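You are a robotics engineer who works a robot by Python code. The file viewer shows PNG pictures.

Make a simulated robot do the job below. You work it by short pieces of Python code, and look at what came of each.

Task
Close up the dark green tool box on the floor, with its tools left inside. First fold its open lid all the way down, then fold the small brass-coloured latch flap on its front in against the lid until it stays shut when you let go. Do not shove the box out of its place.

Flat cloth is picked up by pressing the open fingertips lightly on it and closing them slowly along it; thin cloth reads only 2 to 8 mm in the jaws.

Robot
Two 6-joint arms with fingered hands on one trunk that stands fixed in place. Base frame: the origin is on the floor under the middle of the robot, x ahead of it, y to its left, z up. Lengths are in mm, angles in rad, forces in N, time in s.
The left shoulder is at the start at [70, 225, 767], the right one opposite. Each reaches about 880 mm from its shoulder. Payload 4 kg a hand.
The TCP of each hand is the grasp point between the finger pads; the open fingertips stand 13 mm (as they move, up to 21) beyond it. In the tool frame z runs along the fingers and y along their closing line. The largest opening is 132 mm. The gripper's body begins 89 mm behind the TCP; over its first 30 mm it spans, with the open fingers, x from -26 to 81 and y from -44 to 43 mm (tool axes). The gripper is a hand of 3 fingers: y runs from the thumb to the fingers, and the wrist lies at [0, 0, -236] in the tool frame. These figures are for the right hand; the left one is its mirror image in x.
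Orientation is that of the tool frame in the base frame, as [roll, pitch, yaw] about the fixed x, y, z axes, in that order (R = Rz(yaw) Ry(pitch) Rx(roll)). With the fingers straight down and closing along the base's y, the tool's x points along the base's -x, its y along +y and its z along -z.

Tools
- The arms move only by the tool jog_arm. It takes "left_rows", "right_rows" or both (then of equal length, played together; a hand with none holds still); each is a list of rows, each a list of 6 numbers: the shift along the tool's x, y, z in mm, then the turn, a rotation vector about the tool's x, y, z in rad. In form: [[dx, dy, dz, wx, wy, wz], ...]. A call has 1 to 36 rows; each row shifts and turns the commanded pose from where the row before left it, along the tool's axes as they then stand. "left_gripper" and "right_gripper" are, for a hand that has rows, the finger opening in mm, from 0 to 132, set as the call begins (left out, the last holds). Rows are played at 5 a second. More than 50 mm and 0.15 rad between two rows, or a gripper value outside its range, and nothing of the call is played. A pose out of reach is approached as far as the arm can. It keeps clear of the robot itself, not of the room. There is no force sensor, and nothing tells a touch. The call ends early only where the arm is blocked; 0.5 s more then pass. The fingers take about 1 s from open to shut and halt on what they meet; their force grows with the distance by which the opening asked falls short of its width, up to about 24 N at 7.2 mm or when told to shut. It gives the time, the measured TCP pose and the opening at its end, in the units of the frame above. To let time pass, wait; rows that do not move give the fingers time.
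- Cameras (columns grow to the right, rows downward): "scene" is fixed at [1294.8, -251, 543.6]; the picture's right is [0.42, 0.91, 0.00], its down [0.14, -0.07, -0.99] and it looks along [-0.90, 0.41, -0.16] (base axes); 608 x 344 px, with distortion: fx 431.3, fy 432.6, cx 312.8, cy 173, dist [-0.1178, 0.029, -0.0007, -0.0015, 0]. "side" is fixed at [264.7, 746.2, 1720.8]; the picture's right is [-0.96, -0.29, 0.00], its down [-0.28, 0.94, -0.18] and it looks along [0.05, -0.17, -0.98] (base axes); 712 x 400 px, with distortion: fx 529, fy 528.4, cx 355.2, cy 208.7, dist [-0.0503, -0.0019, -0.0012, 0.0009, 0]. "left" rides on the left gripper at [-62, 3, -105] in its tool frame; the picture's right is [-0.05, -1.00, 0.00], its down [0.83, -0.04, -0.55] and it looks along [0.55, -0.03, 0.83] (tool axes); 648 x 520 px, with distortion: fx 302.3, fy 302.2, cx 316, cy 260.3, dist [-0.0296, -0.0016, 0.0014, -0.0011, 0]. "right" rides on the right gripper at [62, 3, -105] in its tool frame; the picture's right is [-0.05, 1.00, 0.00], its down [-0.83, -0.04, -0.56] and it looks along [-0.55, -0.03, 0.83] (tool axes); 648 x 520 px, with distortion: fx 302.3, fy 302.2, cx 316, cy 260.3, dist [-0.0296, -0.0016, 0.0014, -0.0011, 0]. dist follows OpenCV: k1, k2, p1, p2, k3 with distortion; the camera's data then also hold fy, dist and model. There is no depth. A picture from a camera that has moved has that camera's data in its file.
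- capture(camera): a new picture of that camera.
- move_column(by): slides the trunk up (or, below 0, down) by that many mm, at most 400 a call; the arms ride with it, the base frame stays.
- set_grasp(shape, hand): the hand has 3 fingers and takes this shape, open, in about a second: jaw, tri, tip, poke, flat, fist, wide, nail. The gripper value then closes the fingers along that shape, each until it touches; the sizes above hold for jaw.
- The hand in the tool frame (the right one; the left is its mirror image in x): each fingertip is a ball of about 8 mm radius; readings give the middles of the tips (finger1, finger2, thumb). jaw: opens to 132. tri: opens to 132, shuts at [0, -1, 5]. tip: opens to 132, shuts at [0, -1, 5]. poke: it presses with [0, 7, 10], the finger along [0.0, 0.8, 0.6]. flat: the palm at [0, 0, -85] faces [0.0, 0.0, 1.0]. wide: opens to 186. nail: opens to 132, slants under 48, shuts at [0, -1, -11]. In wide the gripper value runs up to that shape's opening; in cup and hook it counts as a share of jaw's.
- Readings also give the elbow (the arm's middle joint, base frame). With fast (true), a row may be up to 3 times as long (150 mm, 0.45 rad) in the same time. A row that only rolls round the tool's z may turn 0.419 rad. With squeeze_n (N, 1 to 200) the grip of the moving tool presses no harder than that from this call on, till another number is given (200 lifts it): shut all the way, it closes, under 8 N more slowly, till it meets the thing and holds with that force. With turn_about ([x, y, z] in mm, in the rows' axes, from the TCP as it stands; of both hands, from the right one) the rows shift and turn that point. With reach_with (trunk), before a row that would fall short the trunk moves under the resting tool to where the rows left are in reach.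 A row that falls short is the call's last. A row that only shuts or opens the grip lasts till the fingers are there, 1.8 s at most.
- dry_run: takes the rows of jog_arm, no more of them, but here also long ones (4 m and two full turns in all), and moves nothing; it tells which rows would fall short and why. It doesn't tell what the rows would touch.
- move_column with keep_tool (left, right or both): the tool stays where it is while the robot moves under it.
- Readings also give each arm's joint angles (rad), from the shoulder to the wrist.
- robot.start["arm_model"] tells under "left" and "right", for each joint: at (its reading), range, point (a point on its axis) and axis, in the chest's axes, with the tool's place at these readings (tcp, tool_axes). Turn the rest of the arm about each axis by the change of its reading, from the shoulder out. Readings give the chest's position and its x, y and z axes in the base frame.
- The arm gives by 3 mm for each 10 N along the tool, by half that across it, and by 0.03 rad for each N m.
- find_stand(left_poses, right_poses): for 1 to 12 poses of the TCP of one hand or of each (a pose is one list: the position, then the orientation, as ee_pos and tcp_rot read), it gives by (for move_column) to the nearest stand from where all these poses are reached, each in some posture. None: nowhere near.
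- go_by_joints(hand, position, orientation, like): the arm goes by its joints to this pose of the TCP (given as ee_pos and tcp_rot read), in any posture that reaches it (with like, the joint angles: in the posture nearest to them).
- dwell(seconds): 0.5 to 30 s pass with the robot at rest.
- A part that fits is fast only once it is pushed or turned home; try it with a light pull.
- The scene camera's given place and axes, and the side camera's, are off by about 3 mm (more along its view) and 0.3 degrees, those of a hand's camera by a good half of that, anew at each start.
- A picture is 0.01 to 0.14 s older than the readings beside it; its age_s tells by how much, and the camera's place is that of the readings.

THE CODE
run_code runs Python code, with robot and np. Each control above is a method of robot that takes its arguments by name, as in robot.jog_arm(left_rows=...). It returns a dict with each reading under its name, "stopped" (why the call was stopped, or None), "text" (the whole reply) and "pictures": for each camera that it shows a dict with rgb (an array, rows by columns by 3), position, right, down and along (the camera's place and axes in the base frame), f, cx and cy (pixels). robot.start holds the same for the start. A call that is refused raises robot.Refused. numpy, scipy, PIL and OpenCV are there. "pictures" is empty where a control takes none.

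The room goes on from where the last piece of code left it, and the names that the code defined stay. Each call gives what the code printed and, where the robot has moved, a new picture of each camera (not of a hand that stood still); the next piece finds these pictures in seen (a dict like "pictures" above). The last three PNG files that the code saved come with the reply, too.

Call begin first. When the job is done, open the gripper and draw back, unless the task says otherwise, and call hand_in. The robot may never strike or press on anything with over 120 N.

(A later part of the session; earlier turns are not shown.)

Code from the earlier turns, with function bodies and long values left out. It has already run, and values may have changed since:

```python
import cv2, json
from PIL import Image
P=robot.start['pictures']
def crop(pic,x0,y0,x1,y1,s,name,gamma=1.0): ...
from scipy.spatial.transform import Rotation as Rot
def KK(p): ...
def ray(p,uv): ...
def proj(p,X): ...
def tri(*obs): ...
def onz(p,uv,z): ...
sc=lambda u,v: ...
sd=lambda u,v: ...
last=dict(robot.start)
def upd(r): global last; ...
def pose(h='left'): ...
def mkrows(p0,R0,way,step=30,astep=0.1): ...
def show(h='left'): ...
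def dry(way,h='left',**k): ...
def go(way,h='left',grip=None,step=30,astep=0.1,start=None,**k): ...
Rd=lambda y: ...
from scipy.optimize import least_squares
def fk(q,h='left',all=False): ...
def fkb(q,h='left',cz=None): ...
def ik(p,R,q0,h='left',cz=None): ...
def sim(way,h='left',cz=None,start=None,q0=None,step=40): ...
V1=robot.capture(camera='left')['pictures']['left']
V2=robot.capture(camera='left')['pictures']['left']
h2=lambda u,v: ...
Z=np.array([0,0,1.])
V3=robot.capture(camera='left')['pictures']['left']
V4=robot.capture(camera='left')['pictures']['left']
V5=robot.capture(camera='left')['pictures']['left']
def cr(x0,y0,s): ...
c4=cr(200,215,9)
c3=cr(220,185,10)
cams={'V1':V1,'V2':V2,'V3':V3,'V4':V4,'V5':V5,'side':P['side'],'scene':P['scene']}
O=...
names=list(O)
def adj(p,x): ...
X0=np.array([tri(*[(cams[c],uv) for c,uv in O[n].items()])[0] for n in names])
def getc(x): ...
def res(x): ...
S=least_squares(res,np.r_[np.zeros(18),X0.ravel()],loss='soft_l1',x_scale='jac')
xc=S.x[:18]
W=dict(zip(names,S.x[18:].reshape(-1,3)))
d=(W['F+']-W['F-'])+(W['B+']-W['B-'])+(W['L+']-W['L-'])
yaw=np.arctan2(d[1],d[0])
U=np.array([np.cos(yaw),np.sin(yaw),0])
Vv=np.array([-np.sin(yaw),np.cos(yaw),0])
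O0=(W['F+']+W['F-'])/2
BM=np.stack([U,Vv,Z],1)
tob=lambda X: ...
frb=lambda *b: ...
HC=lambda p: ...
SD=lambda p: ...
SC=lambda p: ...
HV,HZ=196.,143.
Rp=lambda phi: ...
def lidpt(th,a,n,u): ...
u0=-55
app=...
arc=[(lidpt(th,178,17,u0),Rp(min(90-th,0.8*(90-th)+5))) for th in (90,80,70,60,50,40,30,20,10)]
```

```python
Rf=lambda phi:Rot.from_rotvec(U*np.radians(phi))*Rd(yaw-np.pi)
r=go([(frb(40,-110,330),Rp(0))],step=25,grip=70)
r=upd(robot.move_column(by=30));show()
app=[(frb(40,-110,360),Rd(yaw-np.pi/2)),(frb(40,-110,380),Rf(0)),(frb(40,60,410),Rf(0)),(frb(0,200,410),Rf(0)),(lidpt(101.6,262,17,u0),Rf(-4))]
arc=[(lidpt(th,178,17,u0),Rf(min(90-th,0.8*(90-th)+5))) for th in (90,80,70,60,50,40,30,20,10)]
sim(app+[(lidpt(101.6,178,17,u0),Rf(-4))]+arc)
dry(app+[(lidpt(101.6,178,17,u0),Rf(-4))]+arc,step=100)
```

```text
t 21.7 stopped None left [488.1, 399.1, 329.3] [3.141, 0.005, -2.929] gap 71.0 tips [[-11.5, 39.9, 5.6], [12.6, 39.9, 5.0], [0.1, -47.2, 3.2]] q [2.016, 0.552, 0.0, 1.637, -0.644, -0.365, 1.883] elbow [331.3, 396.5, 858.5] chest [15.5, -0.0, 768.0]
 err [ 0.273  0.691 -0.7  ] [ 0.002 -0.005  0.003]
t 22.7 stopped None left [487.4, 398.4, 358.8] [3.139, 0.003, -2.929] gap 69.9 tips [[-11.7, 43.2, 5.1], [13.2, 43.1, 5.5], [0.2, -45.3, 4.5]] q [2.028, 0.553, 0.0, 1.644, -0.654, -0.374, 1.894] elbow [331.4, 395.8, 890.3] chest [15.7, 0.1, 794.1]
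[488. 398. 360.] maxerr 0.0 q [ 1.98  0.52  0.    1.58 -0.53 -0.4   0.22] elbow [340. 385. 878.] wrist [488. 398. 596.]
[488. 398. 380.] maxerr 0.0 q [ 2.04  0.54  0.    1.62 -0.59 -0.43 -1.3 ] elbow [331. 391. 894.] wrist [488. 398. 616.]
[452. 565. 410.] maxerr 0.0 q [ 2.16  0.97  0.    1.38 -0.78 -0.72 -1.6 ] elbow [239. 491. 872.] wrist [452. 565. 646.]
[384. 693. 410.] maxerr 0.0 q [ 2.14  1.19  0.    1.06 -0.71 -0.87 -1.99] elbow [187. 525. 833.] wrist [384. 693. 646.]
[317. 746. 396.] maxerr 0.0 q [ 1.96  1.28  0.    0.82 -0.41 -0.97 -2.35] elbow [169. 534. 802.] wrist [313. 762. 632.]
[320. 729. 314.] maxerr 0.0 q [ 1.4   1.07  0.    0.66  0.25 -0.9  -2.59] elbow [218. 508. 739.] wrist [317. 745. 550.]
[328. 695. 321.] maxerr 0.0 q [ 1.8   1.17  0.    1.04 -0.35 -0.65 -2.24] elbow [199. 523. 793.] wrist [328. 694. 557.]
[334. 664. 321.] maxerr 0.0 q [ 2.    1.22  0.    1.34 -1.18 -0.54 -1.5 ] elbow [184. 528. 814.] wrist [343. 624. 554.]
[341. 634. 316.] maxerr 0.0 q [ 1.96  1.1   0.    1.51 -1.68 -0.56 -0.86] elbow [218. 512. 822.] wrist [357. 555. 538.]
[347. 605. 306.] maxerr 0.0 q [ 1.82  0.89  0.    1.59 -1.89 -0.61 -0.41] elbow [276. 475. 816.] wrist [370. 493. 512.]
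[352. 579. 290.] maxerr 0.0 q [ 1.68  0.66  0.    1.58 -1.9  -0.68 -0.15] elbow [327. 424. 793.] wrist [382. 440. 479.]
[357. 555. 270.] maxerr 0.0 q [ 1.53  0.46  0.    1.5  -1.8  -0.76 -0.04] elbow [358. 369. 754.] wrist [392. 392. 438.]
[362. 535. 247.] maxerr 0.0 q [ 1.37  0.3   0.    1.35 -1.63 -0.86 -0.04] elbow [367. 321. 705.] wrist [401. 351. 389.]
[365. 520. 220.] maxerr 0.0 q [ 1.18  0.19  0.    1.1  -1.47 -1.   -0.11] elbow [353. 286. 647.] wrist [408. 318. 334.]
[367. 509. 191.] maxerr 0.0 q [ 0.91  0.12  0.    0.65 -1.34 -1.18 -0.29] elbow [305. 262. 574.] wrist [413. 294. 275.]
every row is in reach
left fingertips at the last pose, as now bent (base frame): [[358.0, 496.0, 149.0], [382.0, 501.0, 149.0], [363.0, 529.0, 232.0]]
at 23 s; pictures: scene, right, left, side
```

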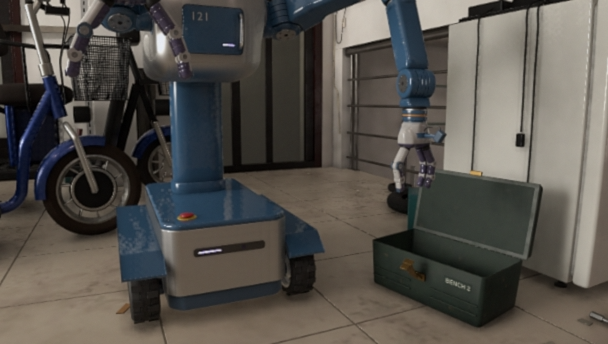

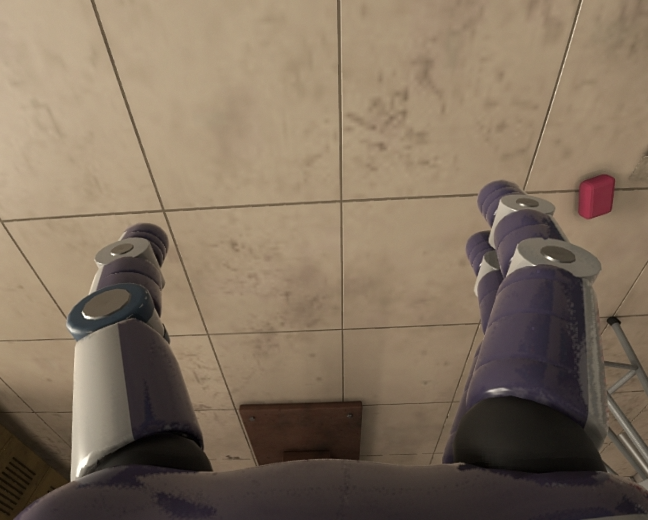

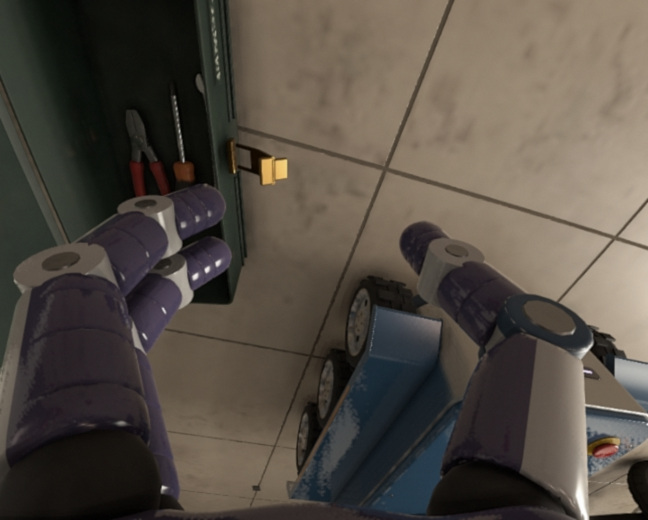

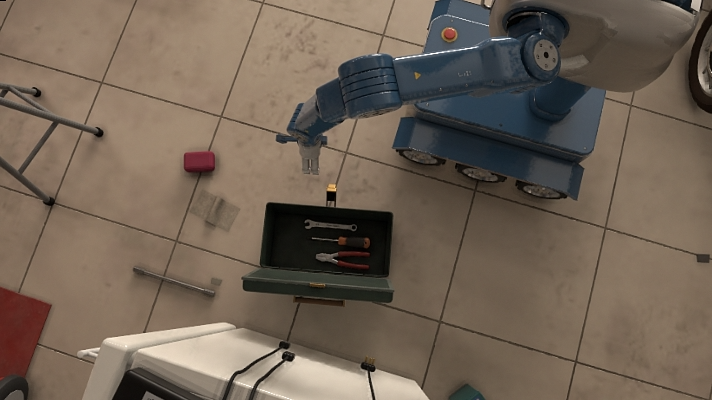

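```python
r=go(app,step=25,astep=0.13)
robot.dwell(seconds=0.5)
def cap(c='left'):
    p=robot.capture(camera=c)['pictures'][c]
    return {'left':HC,'side':SD,'scene':SC}[c](p)
def lidlines(th):
    L=[]
    for a,n in((206,0),(200,34),(0,0),(0,34),(206,3)):
        L.append((lidpt(th,a,n,-196),lidpt(th,a,n,196)))
    for u in(-196,196):
        L.append((lidpt(th,0,0,u),lidpt(th,206,0,u)));L.append((lidpt(th,0,34,u),lidpt(th,200,34,u)))
    return L
boxl=[(frb(-191,-1,142),frb(191,-1,142)),(frb(-191,194,142),frb(191,194,142)),(frb(-191,-1,142),frb(-191,194,142)),(frb(191,-1,142),frb(191,194,142))]
def overlay(p,lines,name,s=2,box=None,gamma=0.75,pts=()):
    x0,y0,x1,y1=box or (0,0,p['rgb'].shape[1],p['rgb'].shape[0])
    im=cv2.resize(p['rgb'][y0:y1,x0:x1],None,fx=s,fy=s,interpolation=cv2.INTER_CUBIC)
    im=np.ascontiguousarray((255*(im/255.)**gamma).astype(np.uint8))
    def dot(X,col,r):
        c=X-p['position']
        if c@p['along']<20 or abs(c@p['right'])>1.3*(c@p['along']) or abs(c@p['down'])>1.3*(c@p['along']):return
        uv=proj(p,X)[0];cv2.circle(im,(int(round((uv[0]-x0+.5)*s-.5)),int(round((uv[1]-y0+.5)*s-.5))),r,col,-1)
    for a,b in lines:
        for t in np.linspace(0,1,25):dot(a+(b-a)*t,(255,0,0),1)
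    for X in pts:dot(np.array(X),(0,255,255),3)
    Image.fromarray(im).save(name)
V6=cap();overlay(V6,lidlines(101.6)+boxl,'a.png',pts=[W['handle+'],W['handle-'],W['keeper']])
```

```text
t 33.1 stopped None left [316.8, 745.1, 396.6] [3.065, 0.002, 0.211] gap 69.9 tips [[-11.7, 43.2, 5.1], [13.2, 43.1, 5.5], [-0.1, -43.4, 4.0]] q [2.128, 1.365, 0.0, 0.874, -0.602, -0.988, -2.292] elbow [140.6, 539.4, 803.2] chest [15.6, 0.1, 794.1]
 err [ 0.03  -0.644  0.37 ] [-0.007  0.001  0.001]
at 34 s; pictures: scene, left, side, a.png
```

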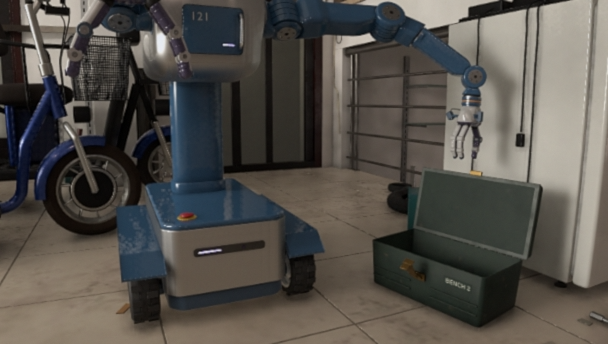

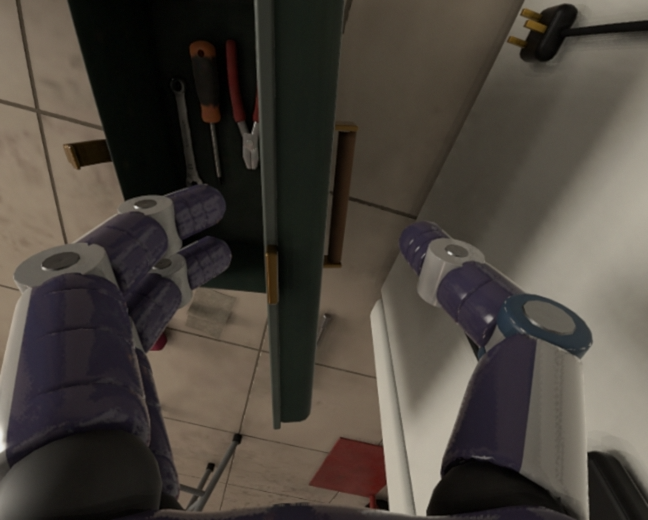

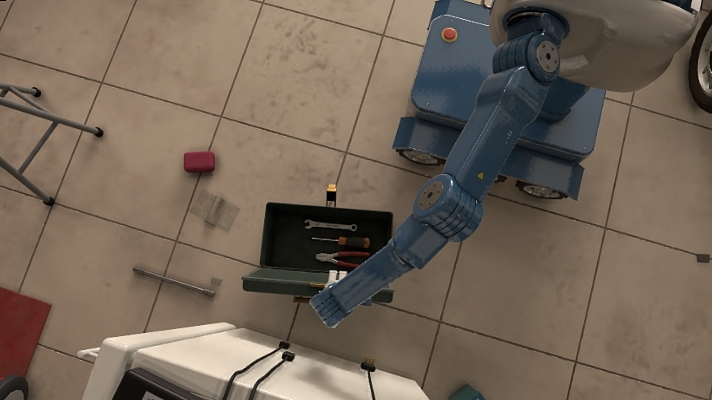

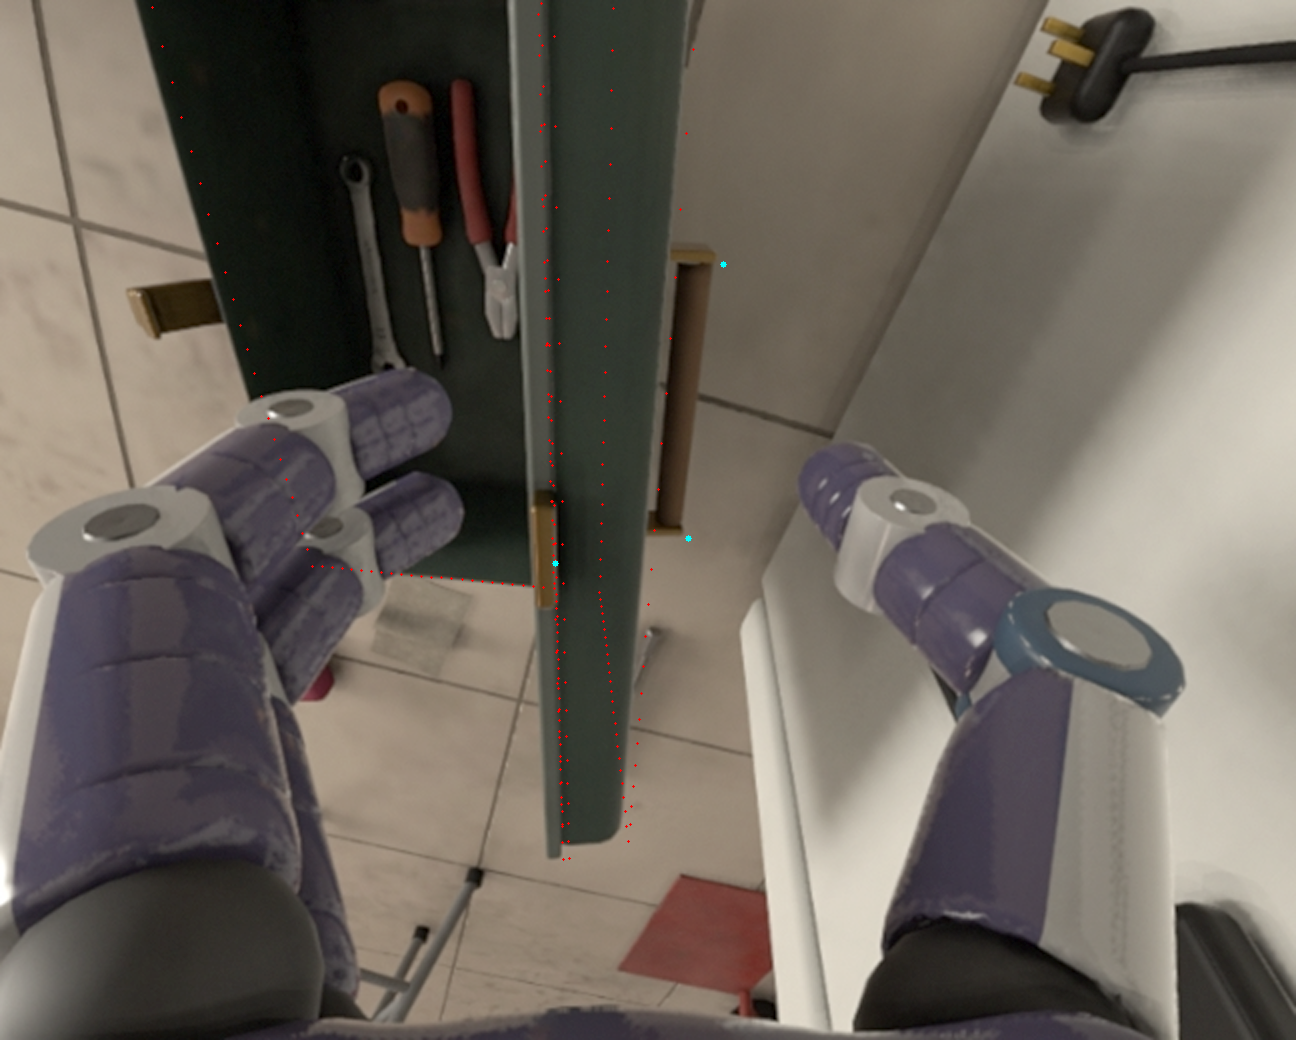

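```python
HV=194.5
r=go([(lidpt(101.6,176,17,u0),Rf(-5))],step=12)
r=upd(robot.jog_arm(left_rows=[[0]*6]*3,left_gripper=48));show()
V7=cap();overlay(V7,lidlines(101.6)+boxl,'a.png')
overlay(cap('scene'),lidlines(101.6)+boxl,'b.png',s=5,box=(360,110,560,340))
```

```text
t 36.3 stopped None left [317.5, 728.5, 311.5] [3.06, -0.003, 0.212] gap 69.9 tips [[-11.7, 43.2, 5.1], [13.2, 43.1, 5.5], [-0.1, -43.4, 4.0]] q [1.468, 1.114, 0.0, 0.717, 0.215, -0.874, -2.616] elbow [211.2, 512.8, 749.0] chest [15.7, 0.2, 794.1]
 err [-3.182  1.137 -0.487] [ 0.006 -0.002  0.002]
t 37.7 stopped None left [317.9, 728.6, 311.7] [3.06, -0.003, 0.212] gap 46.6 tips [[-12.3, 32.0, 5.1], [11.3, 32.4, 5.1], [-0.1, -32.6, 4.5]] q [1.468, 1.114, 0.0, 0.717, 0.213, -0.874, -2.616] elbow [211.2, 512.8, 749.0] chest [15.7, 0.1, 794.1]
at 38 s; pictures: scene, left, side, a.png, b.png
```

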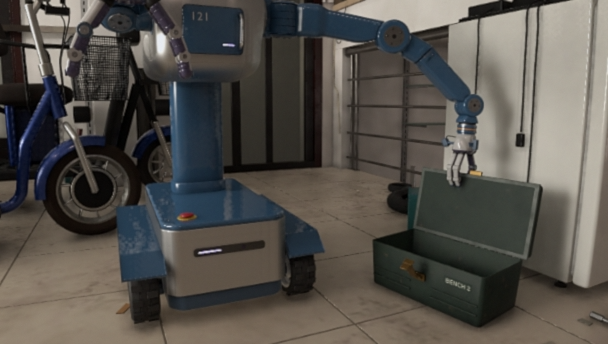

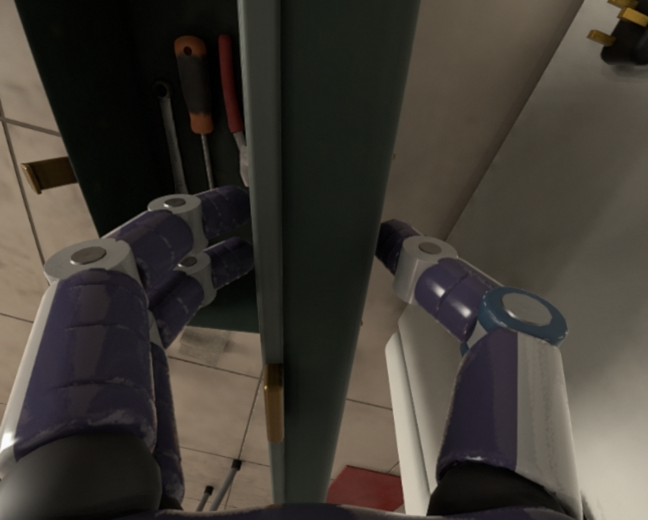

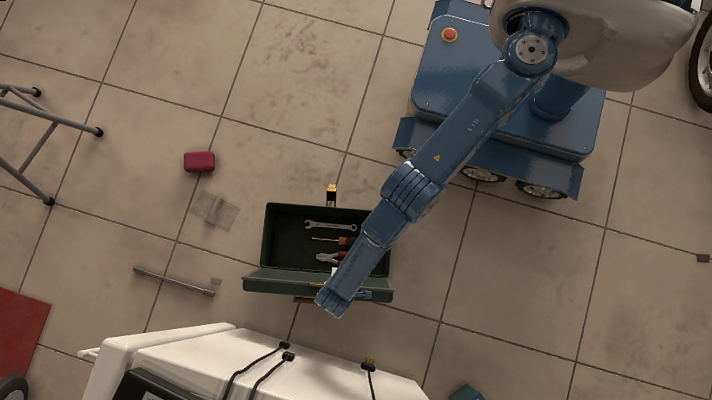

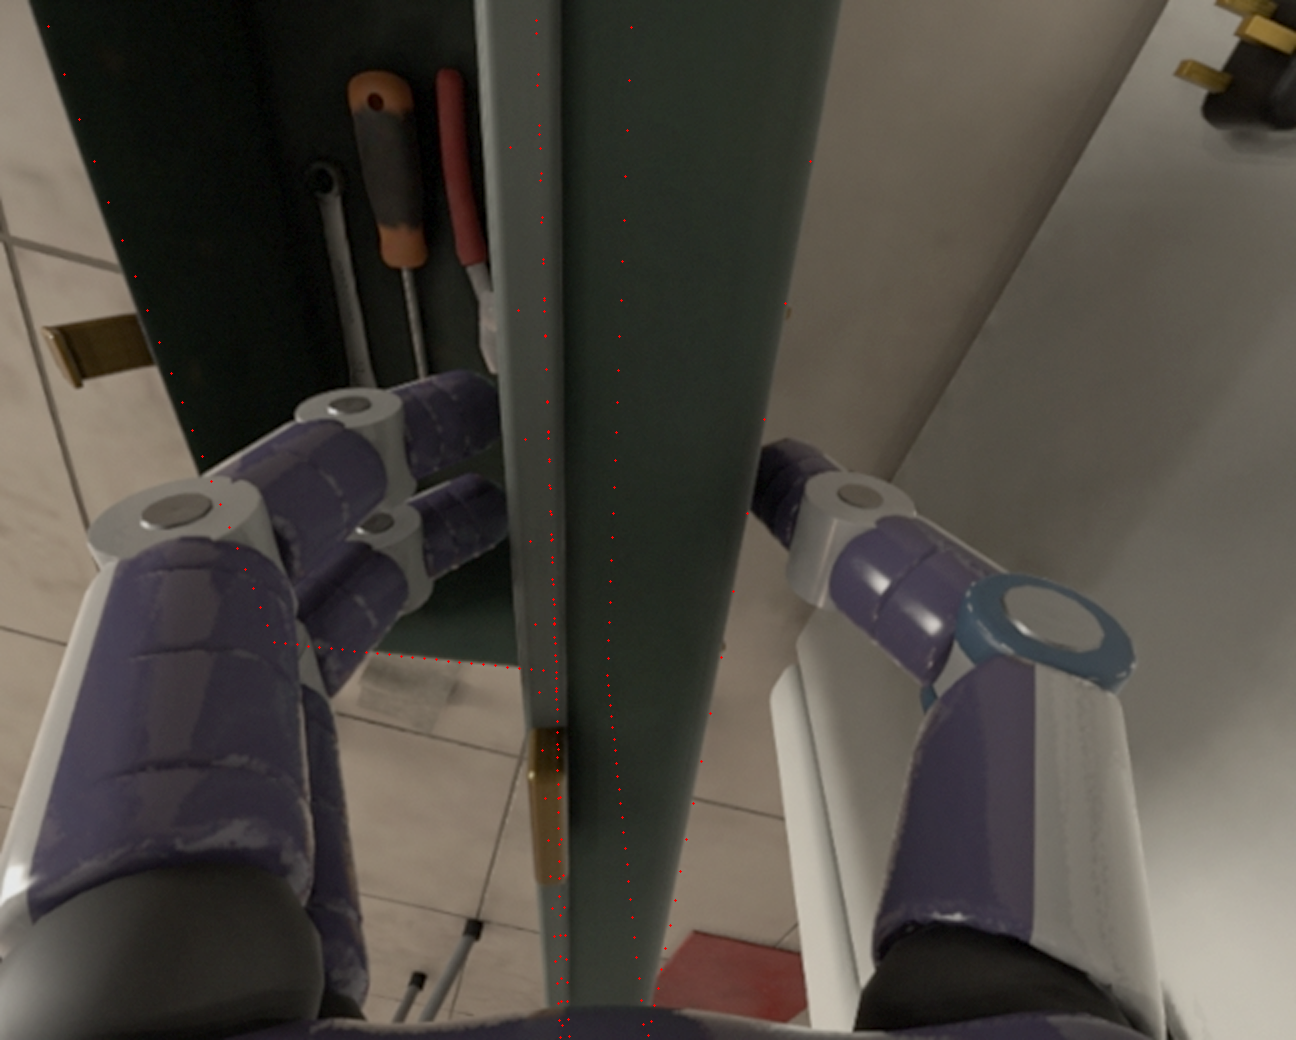

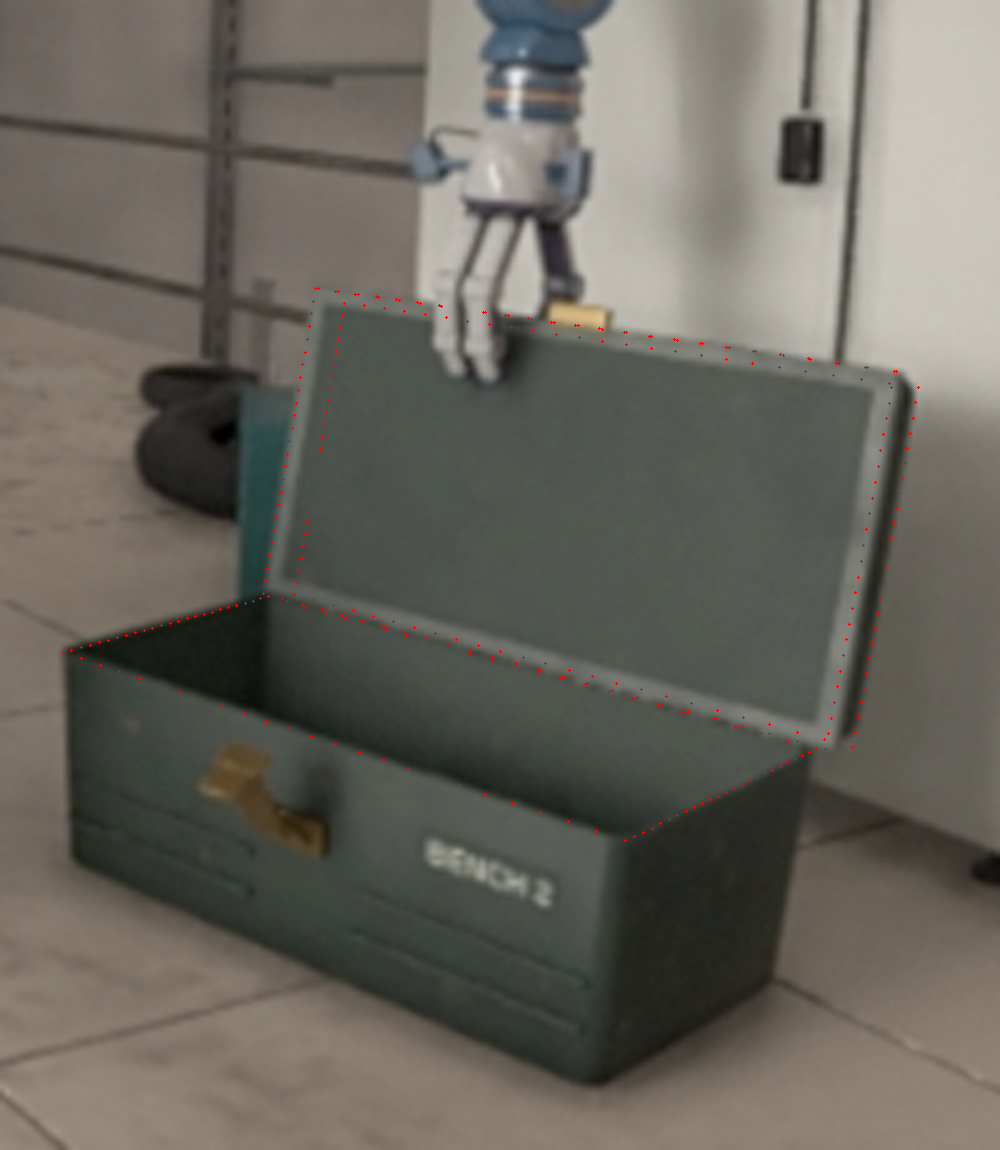

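```python
phi=lambda th:min(90-th,0.8*(90-th)+5) if th<=95 else -5
def arcw(ths,a=176,n=17): return [(lidpt(th,a,n,u0),Rf(phi(th))) for th in ths]
r=go(arcw(np.arange(100,79,-2.)),step=12,astep=0.06)
V7=cap();overlay(V7,lidlines(81)+boxl,'a.png')
overlay(cap('scene'),lidlines(81)+boxl,'b.png',s=5,box=(360,110,560,340))
```

```text
t 40.4 stopped None left [334.8, 661.2, 319.2] [-2.967, 0.006, 0.211] gap 46.9 tips [[-12.3, 32.0, 5.1], [11.3, 32.4, 5.1], [-0.9, -32.2, 4.1]] q [2.053, 1.271, 0.0, 1.367, -1.272, -0.557, -1.456] elbow [168.9, 531.0, 815.3] chest [15.4, -0.0, 798.0]
 err [ 0.407 -1.743 -0.078] [-0.001  0.006  0.001]
at 40 s; pictures: scene, left, side, a.png, b.png
```

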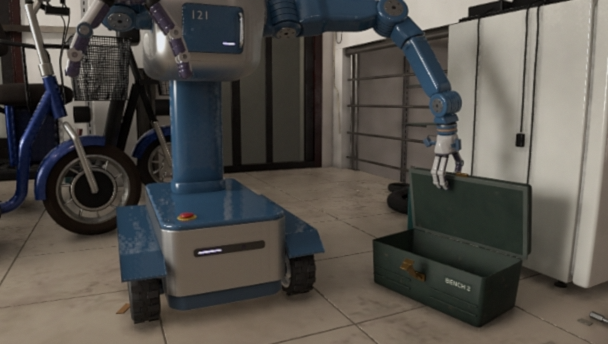

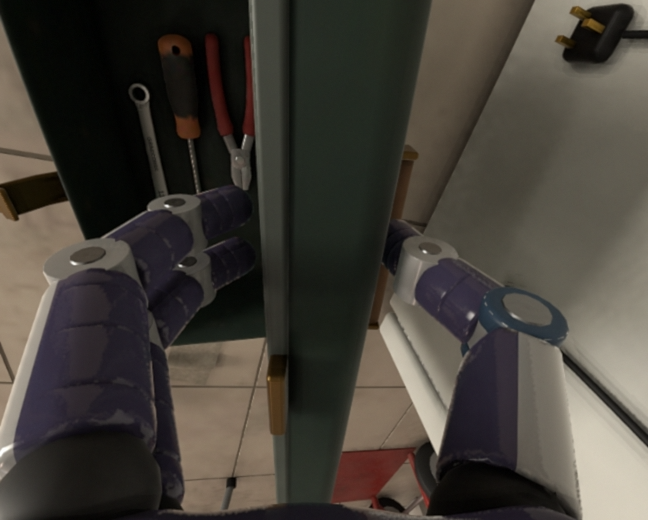

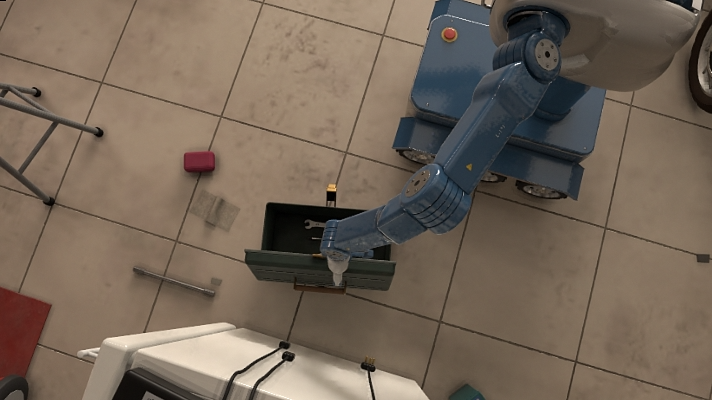

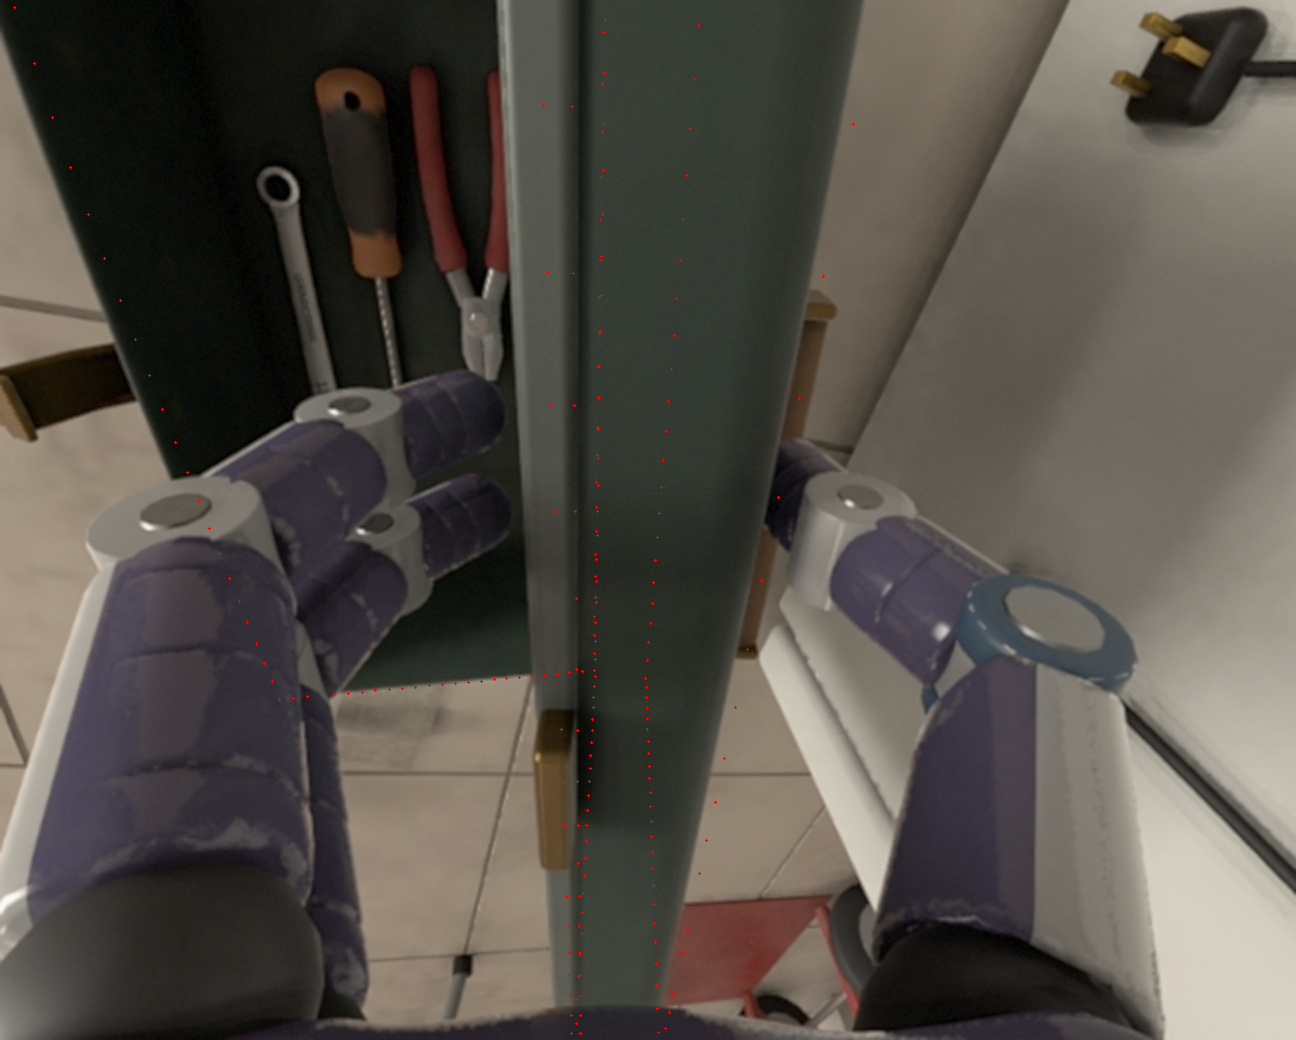

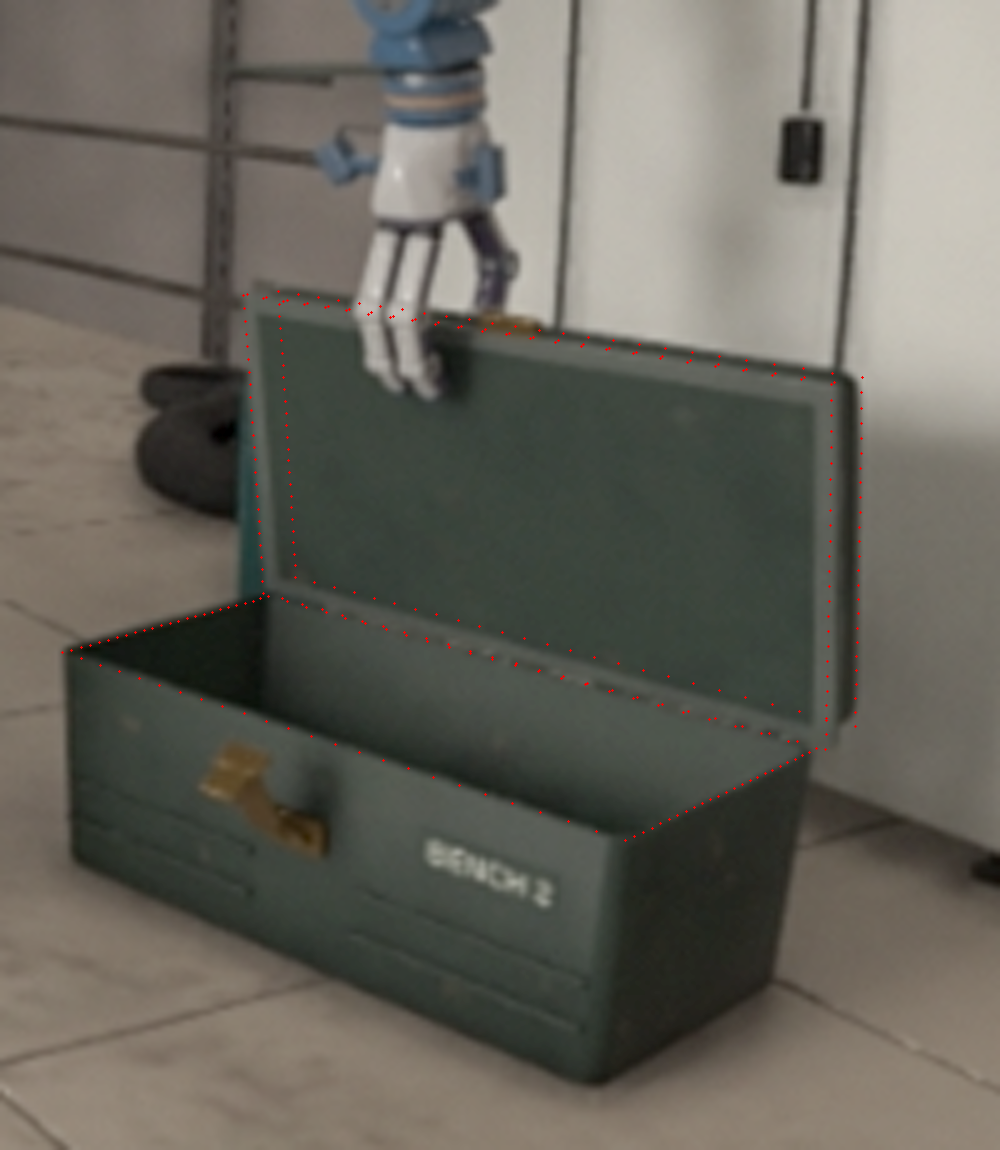

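```python
r=go(arcw(np.arange(78,39,-2.),a=178),step=12,astep=0.06)
V8=cap();overlay(V8,lidlines(40)+boxl,'a.png')
overlay(cap('scene'),lidlines(40)+boxl,'b.png',s=5,box=(340,110,540,340))
```

```text
t 45.6 stopped None left [359.2, 557.7, 271.2] [-2.361, -0.01, 0.209] gap 48.8 tips [[-12.3, 32.0, 5.1], [12.0, 32.9, 5.0], [0.5, -33.4, 4.4]] q [1.557, 0.485, 0.0, 1.548, -1.868, -0.768, 0.031] elbow [354.2, 373.7, 763.1] chest [15.5, 0.1, 798.0]
 err [1.572 3.92  0.761] [-0.003 -0.011 -0.001]
at 46 s; pictures: scene, left, side, a.png, b.png
```

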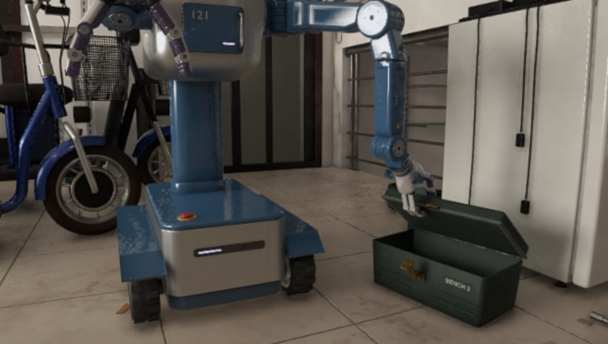

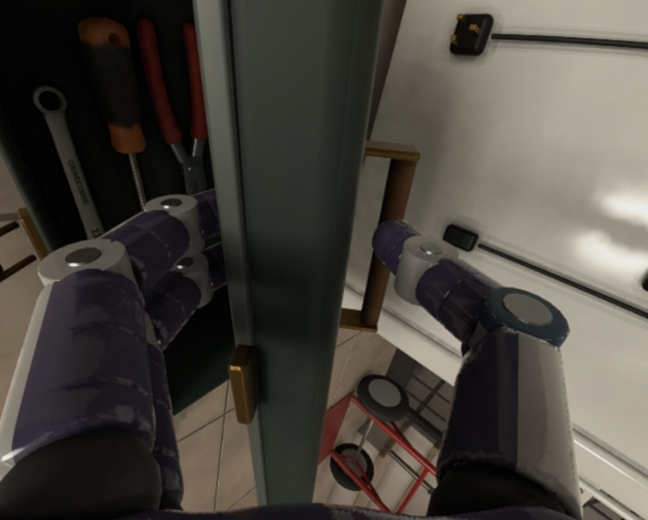

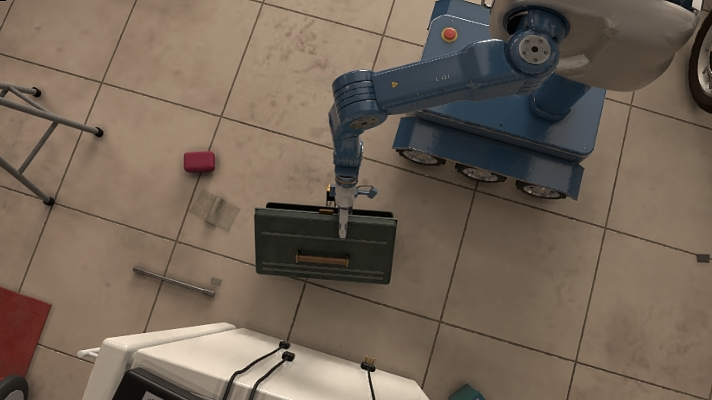

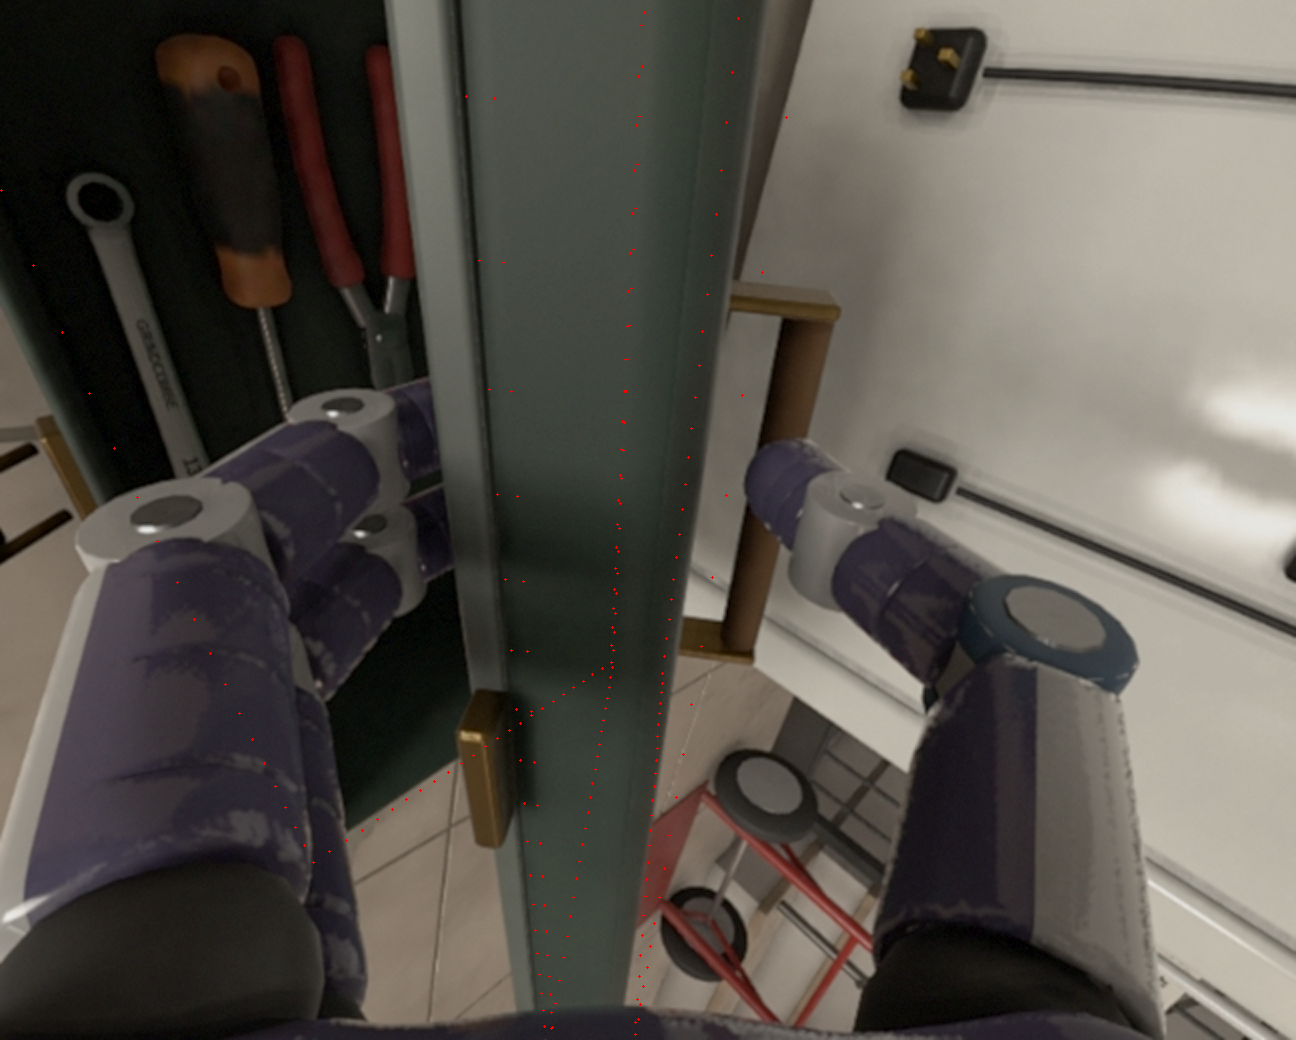

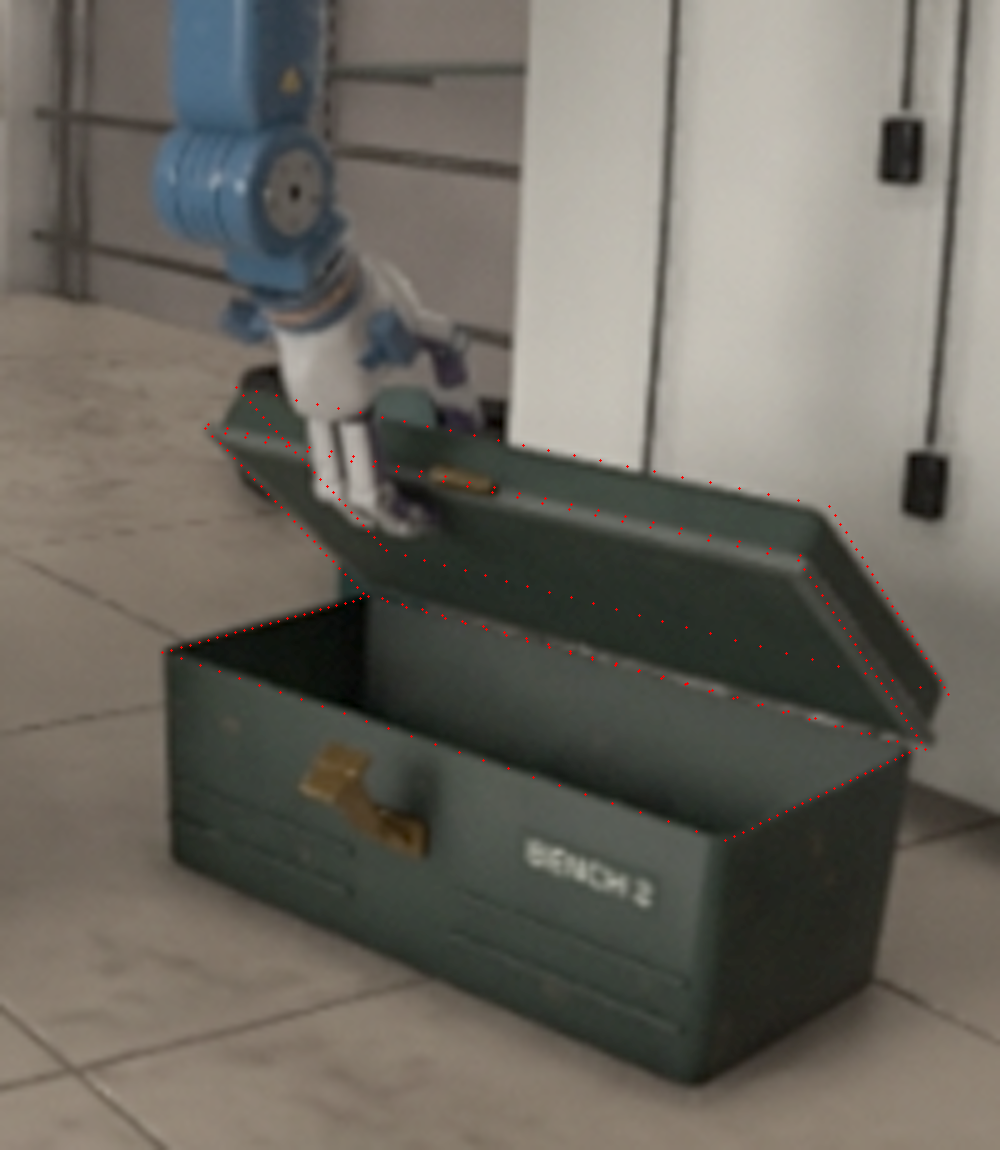

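```python
r=upd(robot.move_column(by=-70,keep_tool='left'));show()
def tipsb():
    p,R=pose();return tob(p+R.apply(np.array(last['left_fingertips'])))
print(tipsb())
TIP=np.array([0,32.4,5.0])
def tippose(X,ph,tip=None):
    R=Rf(ph);return (X-R.apply(TIP if tip is None else tip),R)
way=[]
for th in np.arange(38,15,-2.):
    s=(40-th)/24
    way.append(tippose(lidpt(th,173+s*17,-15,-55-5*s),phi(th)))
sim(way[2::3])
r=go(way,step=12,astep=0.06)
print(tipsb(),tob(lidpt(16,190,-15,-60)))
V9=cap();overlay(V9,lidlines(14)+boxl,'a.png')
overlay(cap('scene'),lidlines(14)+boxl,'b.png',s=5,box=(340,150,540,340))
```

```text
t 47.3 stopped None left [359.5, 555.1, 271.3] [-2.361, -0.01, 0.208] gap 47.0 tips [[-12.3, 32.0, 5.1], [11.7, 31.6, 4.6], [0.5, -33.4, 4.4]] q [1.81, 0.614, 0.0, 1.763, -1.941, -0.902, -0.035] elbow [331.8, 411.2, 760.9] chest [14.2, 0.1, 728.3]
[[-64.965  50.847 245.036]
 [-40.973  50.738 245.913]
 [-52.552  96.799 291.681]]
[359. 541. 258.] maxerr 0.0 q [ 1.67  0.44  0.    1.65 -1.79 -0.91 -0.02] elbow [363. 363. 727.] wrist [397. 364. 410.]
[361. 527. 244.] maxerr 0.0 q [ 1.57  0.33  0.    1.58 -1.7  -0.95  0.01] elbow [375. 329. 699.] wrist [401. 338. 381.]
[362. 514. 229.] maxerr 0.0 q [ 1.47  0.24  0.    1.48 -1.6  -1.01  0.01] elbow [378. 301. 667.] wrist [405. 315. 349.]
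[364. 502. 212.] maxerr 0.0 q [ 1.36  0.16  0.    1.34 -1.51 -1.09 -0.02] elbow [374. 278. 632.] wrist [408. 294. 315.]
t 50.1 stopped None left [362.2, 504.7, 213.1] [-2.012, 0.001, 0.213] gap 48.7 tips [[-12.3, 33.5, 5.6], [12.3, 33.3, 5.0], [0.5, -33.4, 4.4]] q [1.379, 0.173, 0.0, 1.391, -1.541, -1.091, 0.026] elbow [375.2, 279.7, 639.9] chest [14.2, 0.1, 728.4]
 err [-1.311  2.573  0.801] [0.009 0.003 0.003]
[[-73.049  10.833 180.429]
 [-48.447  10.457 180.841]
 [-60.278  38.358 241.422]] [-60.      7.726 180.952]
at 50 s; pictures: scene, right, left, side, a.png, b.png
```

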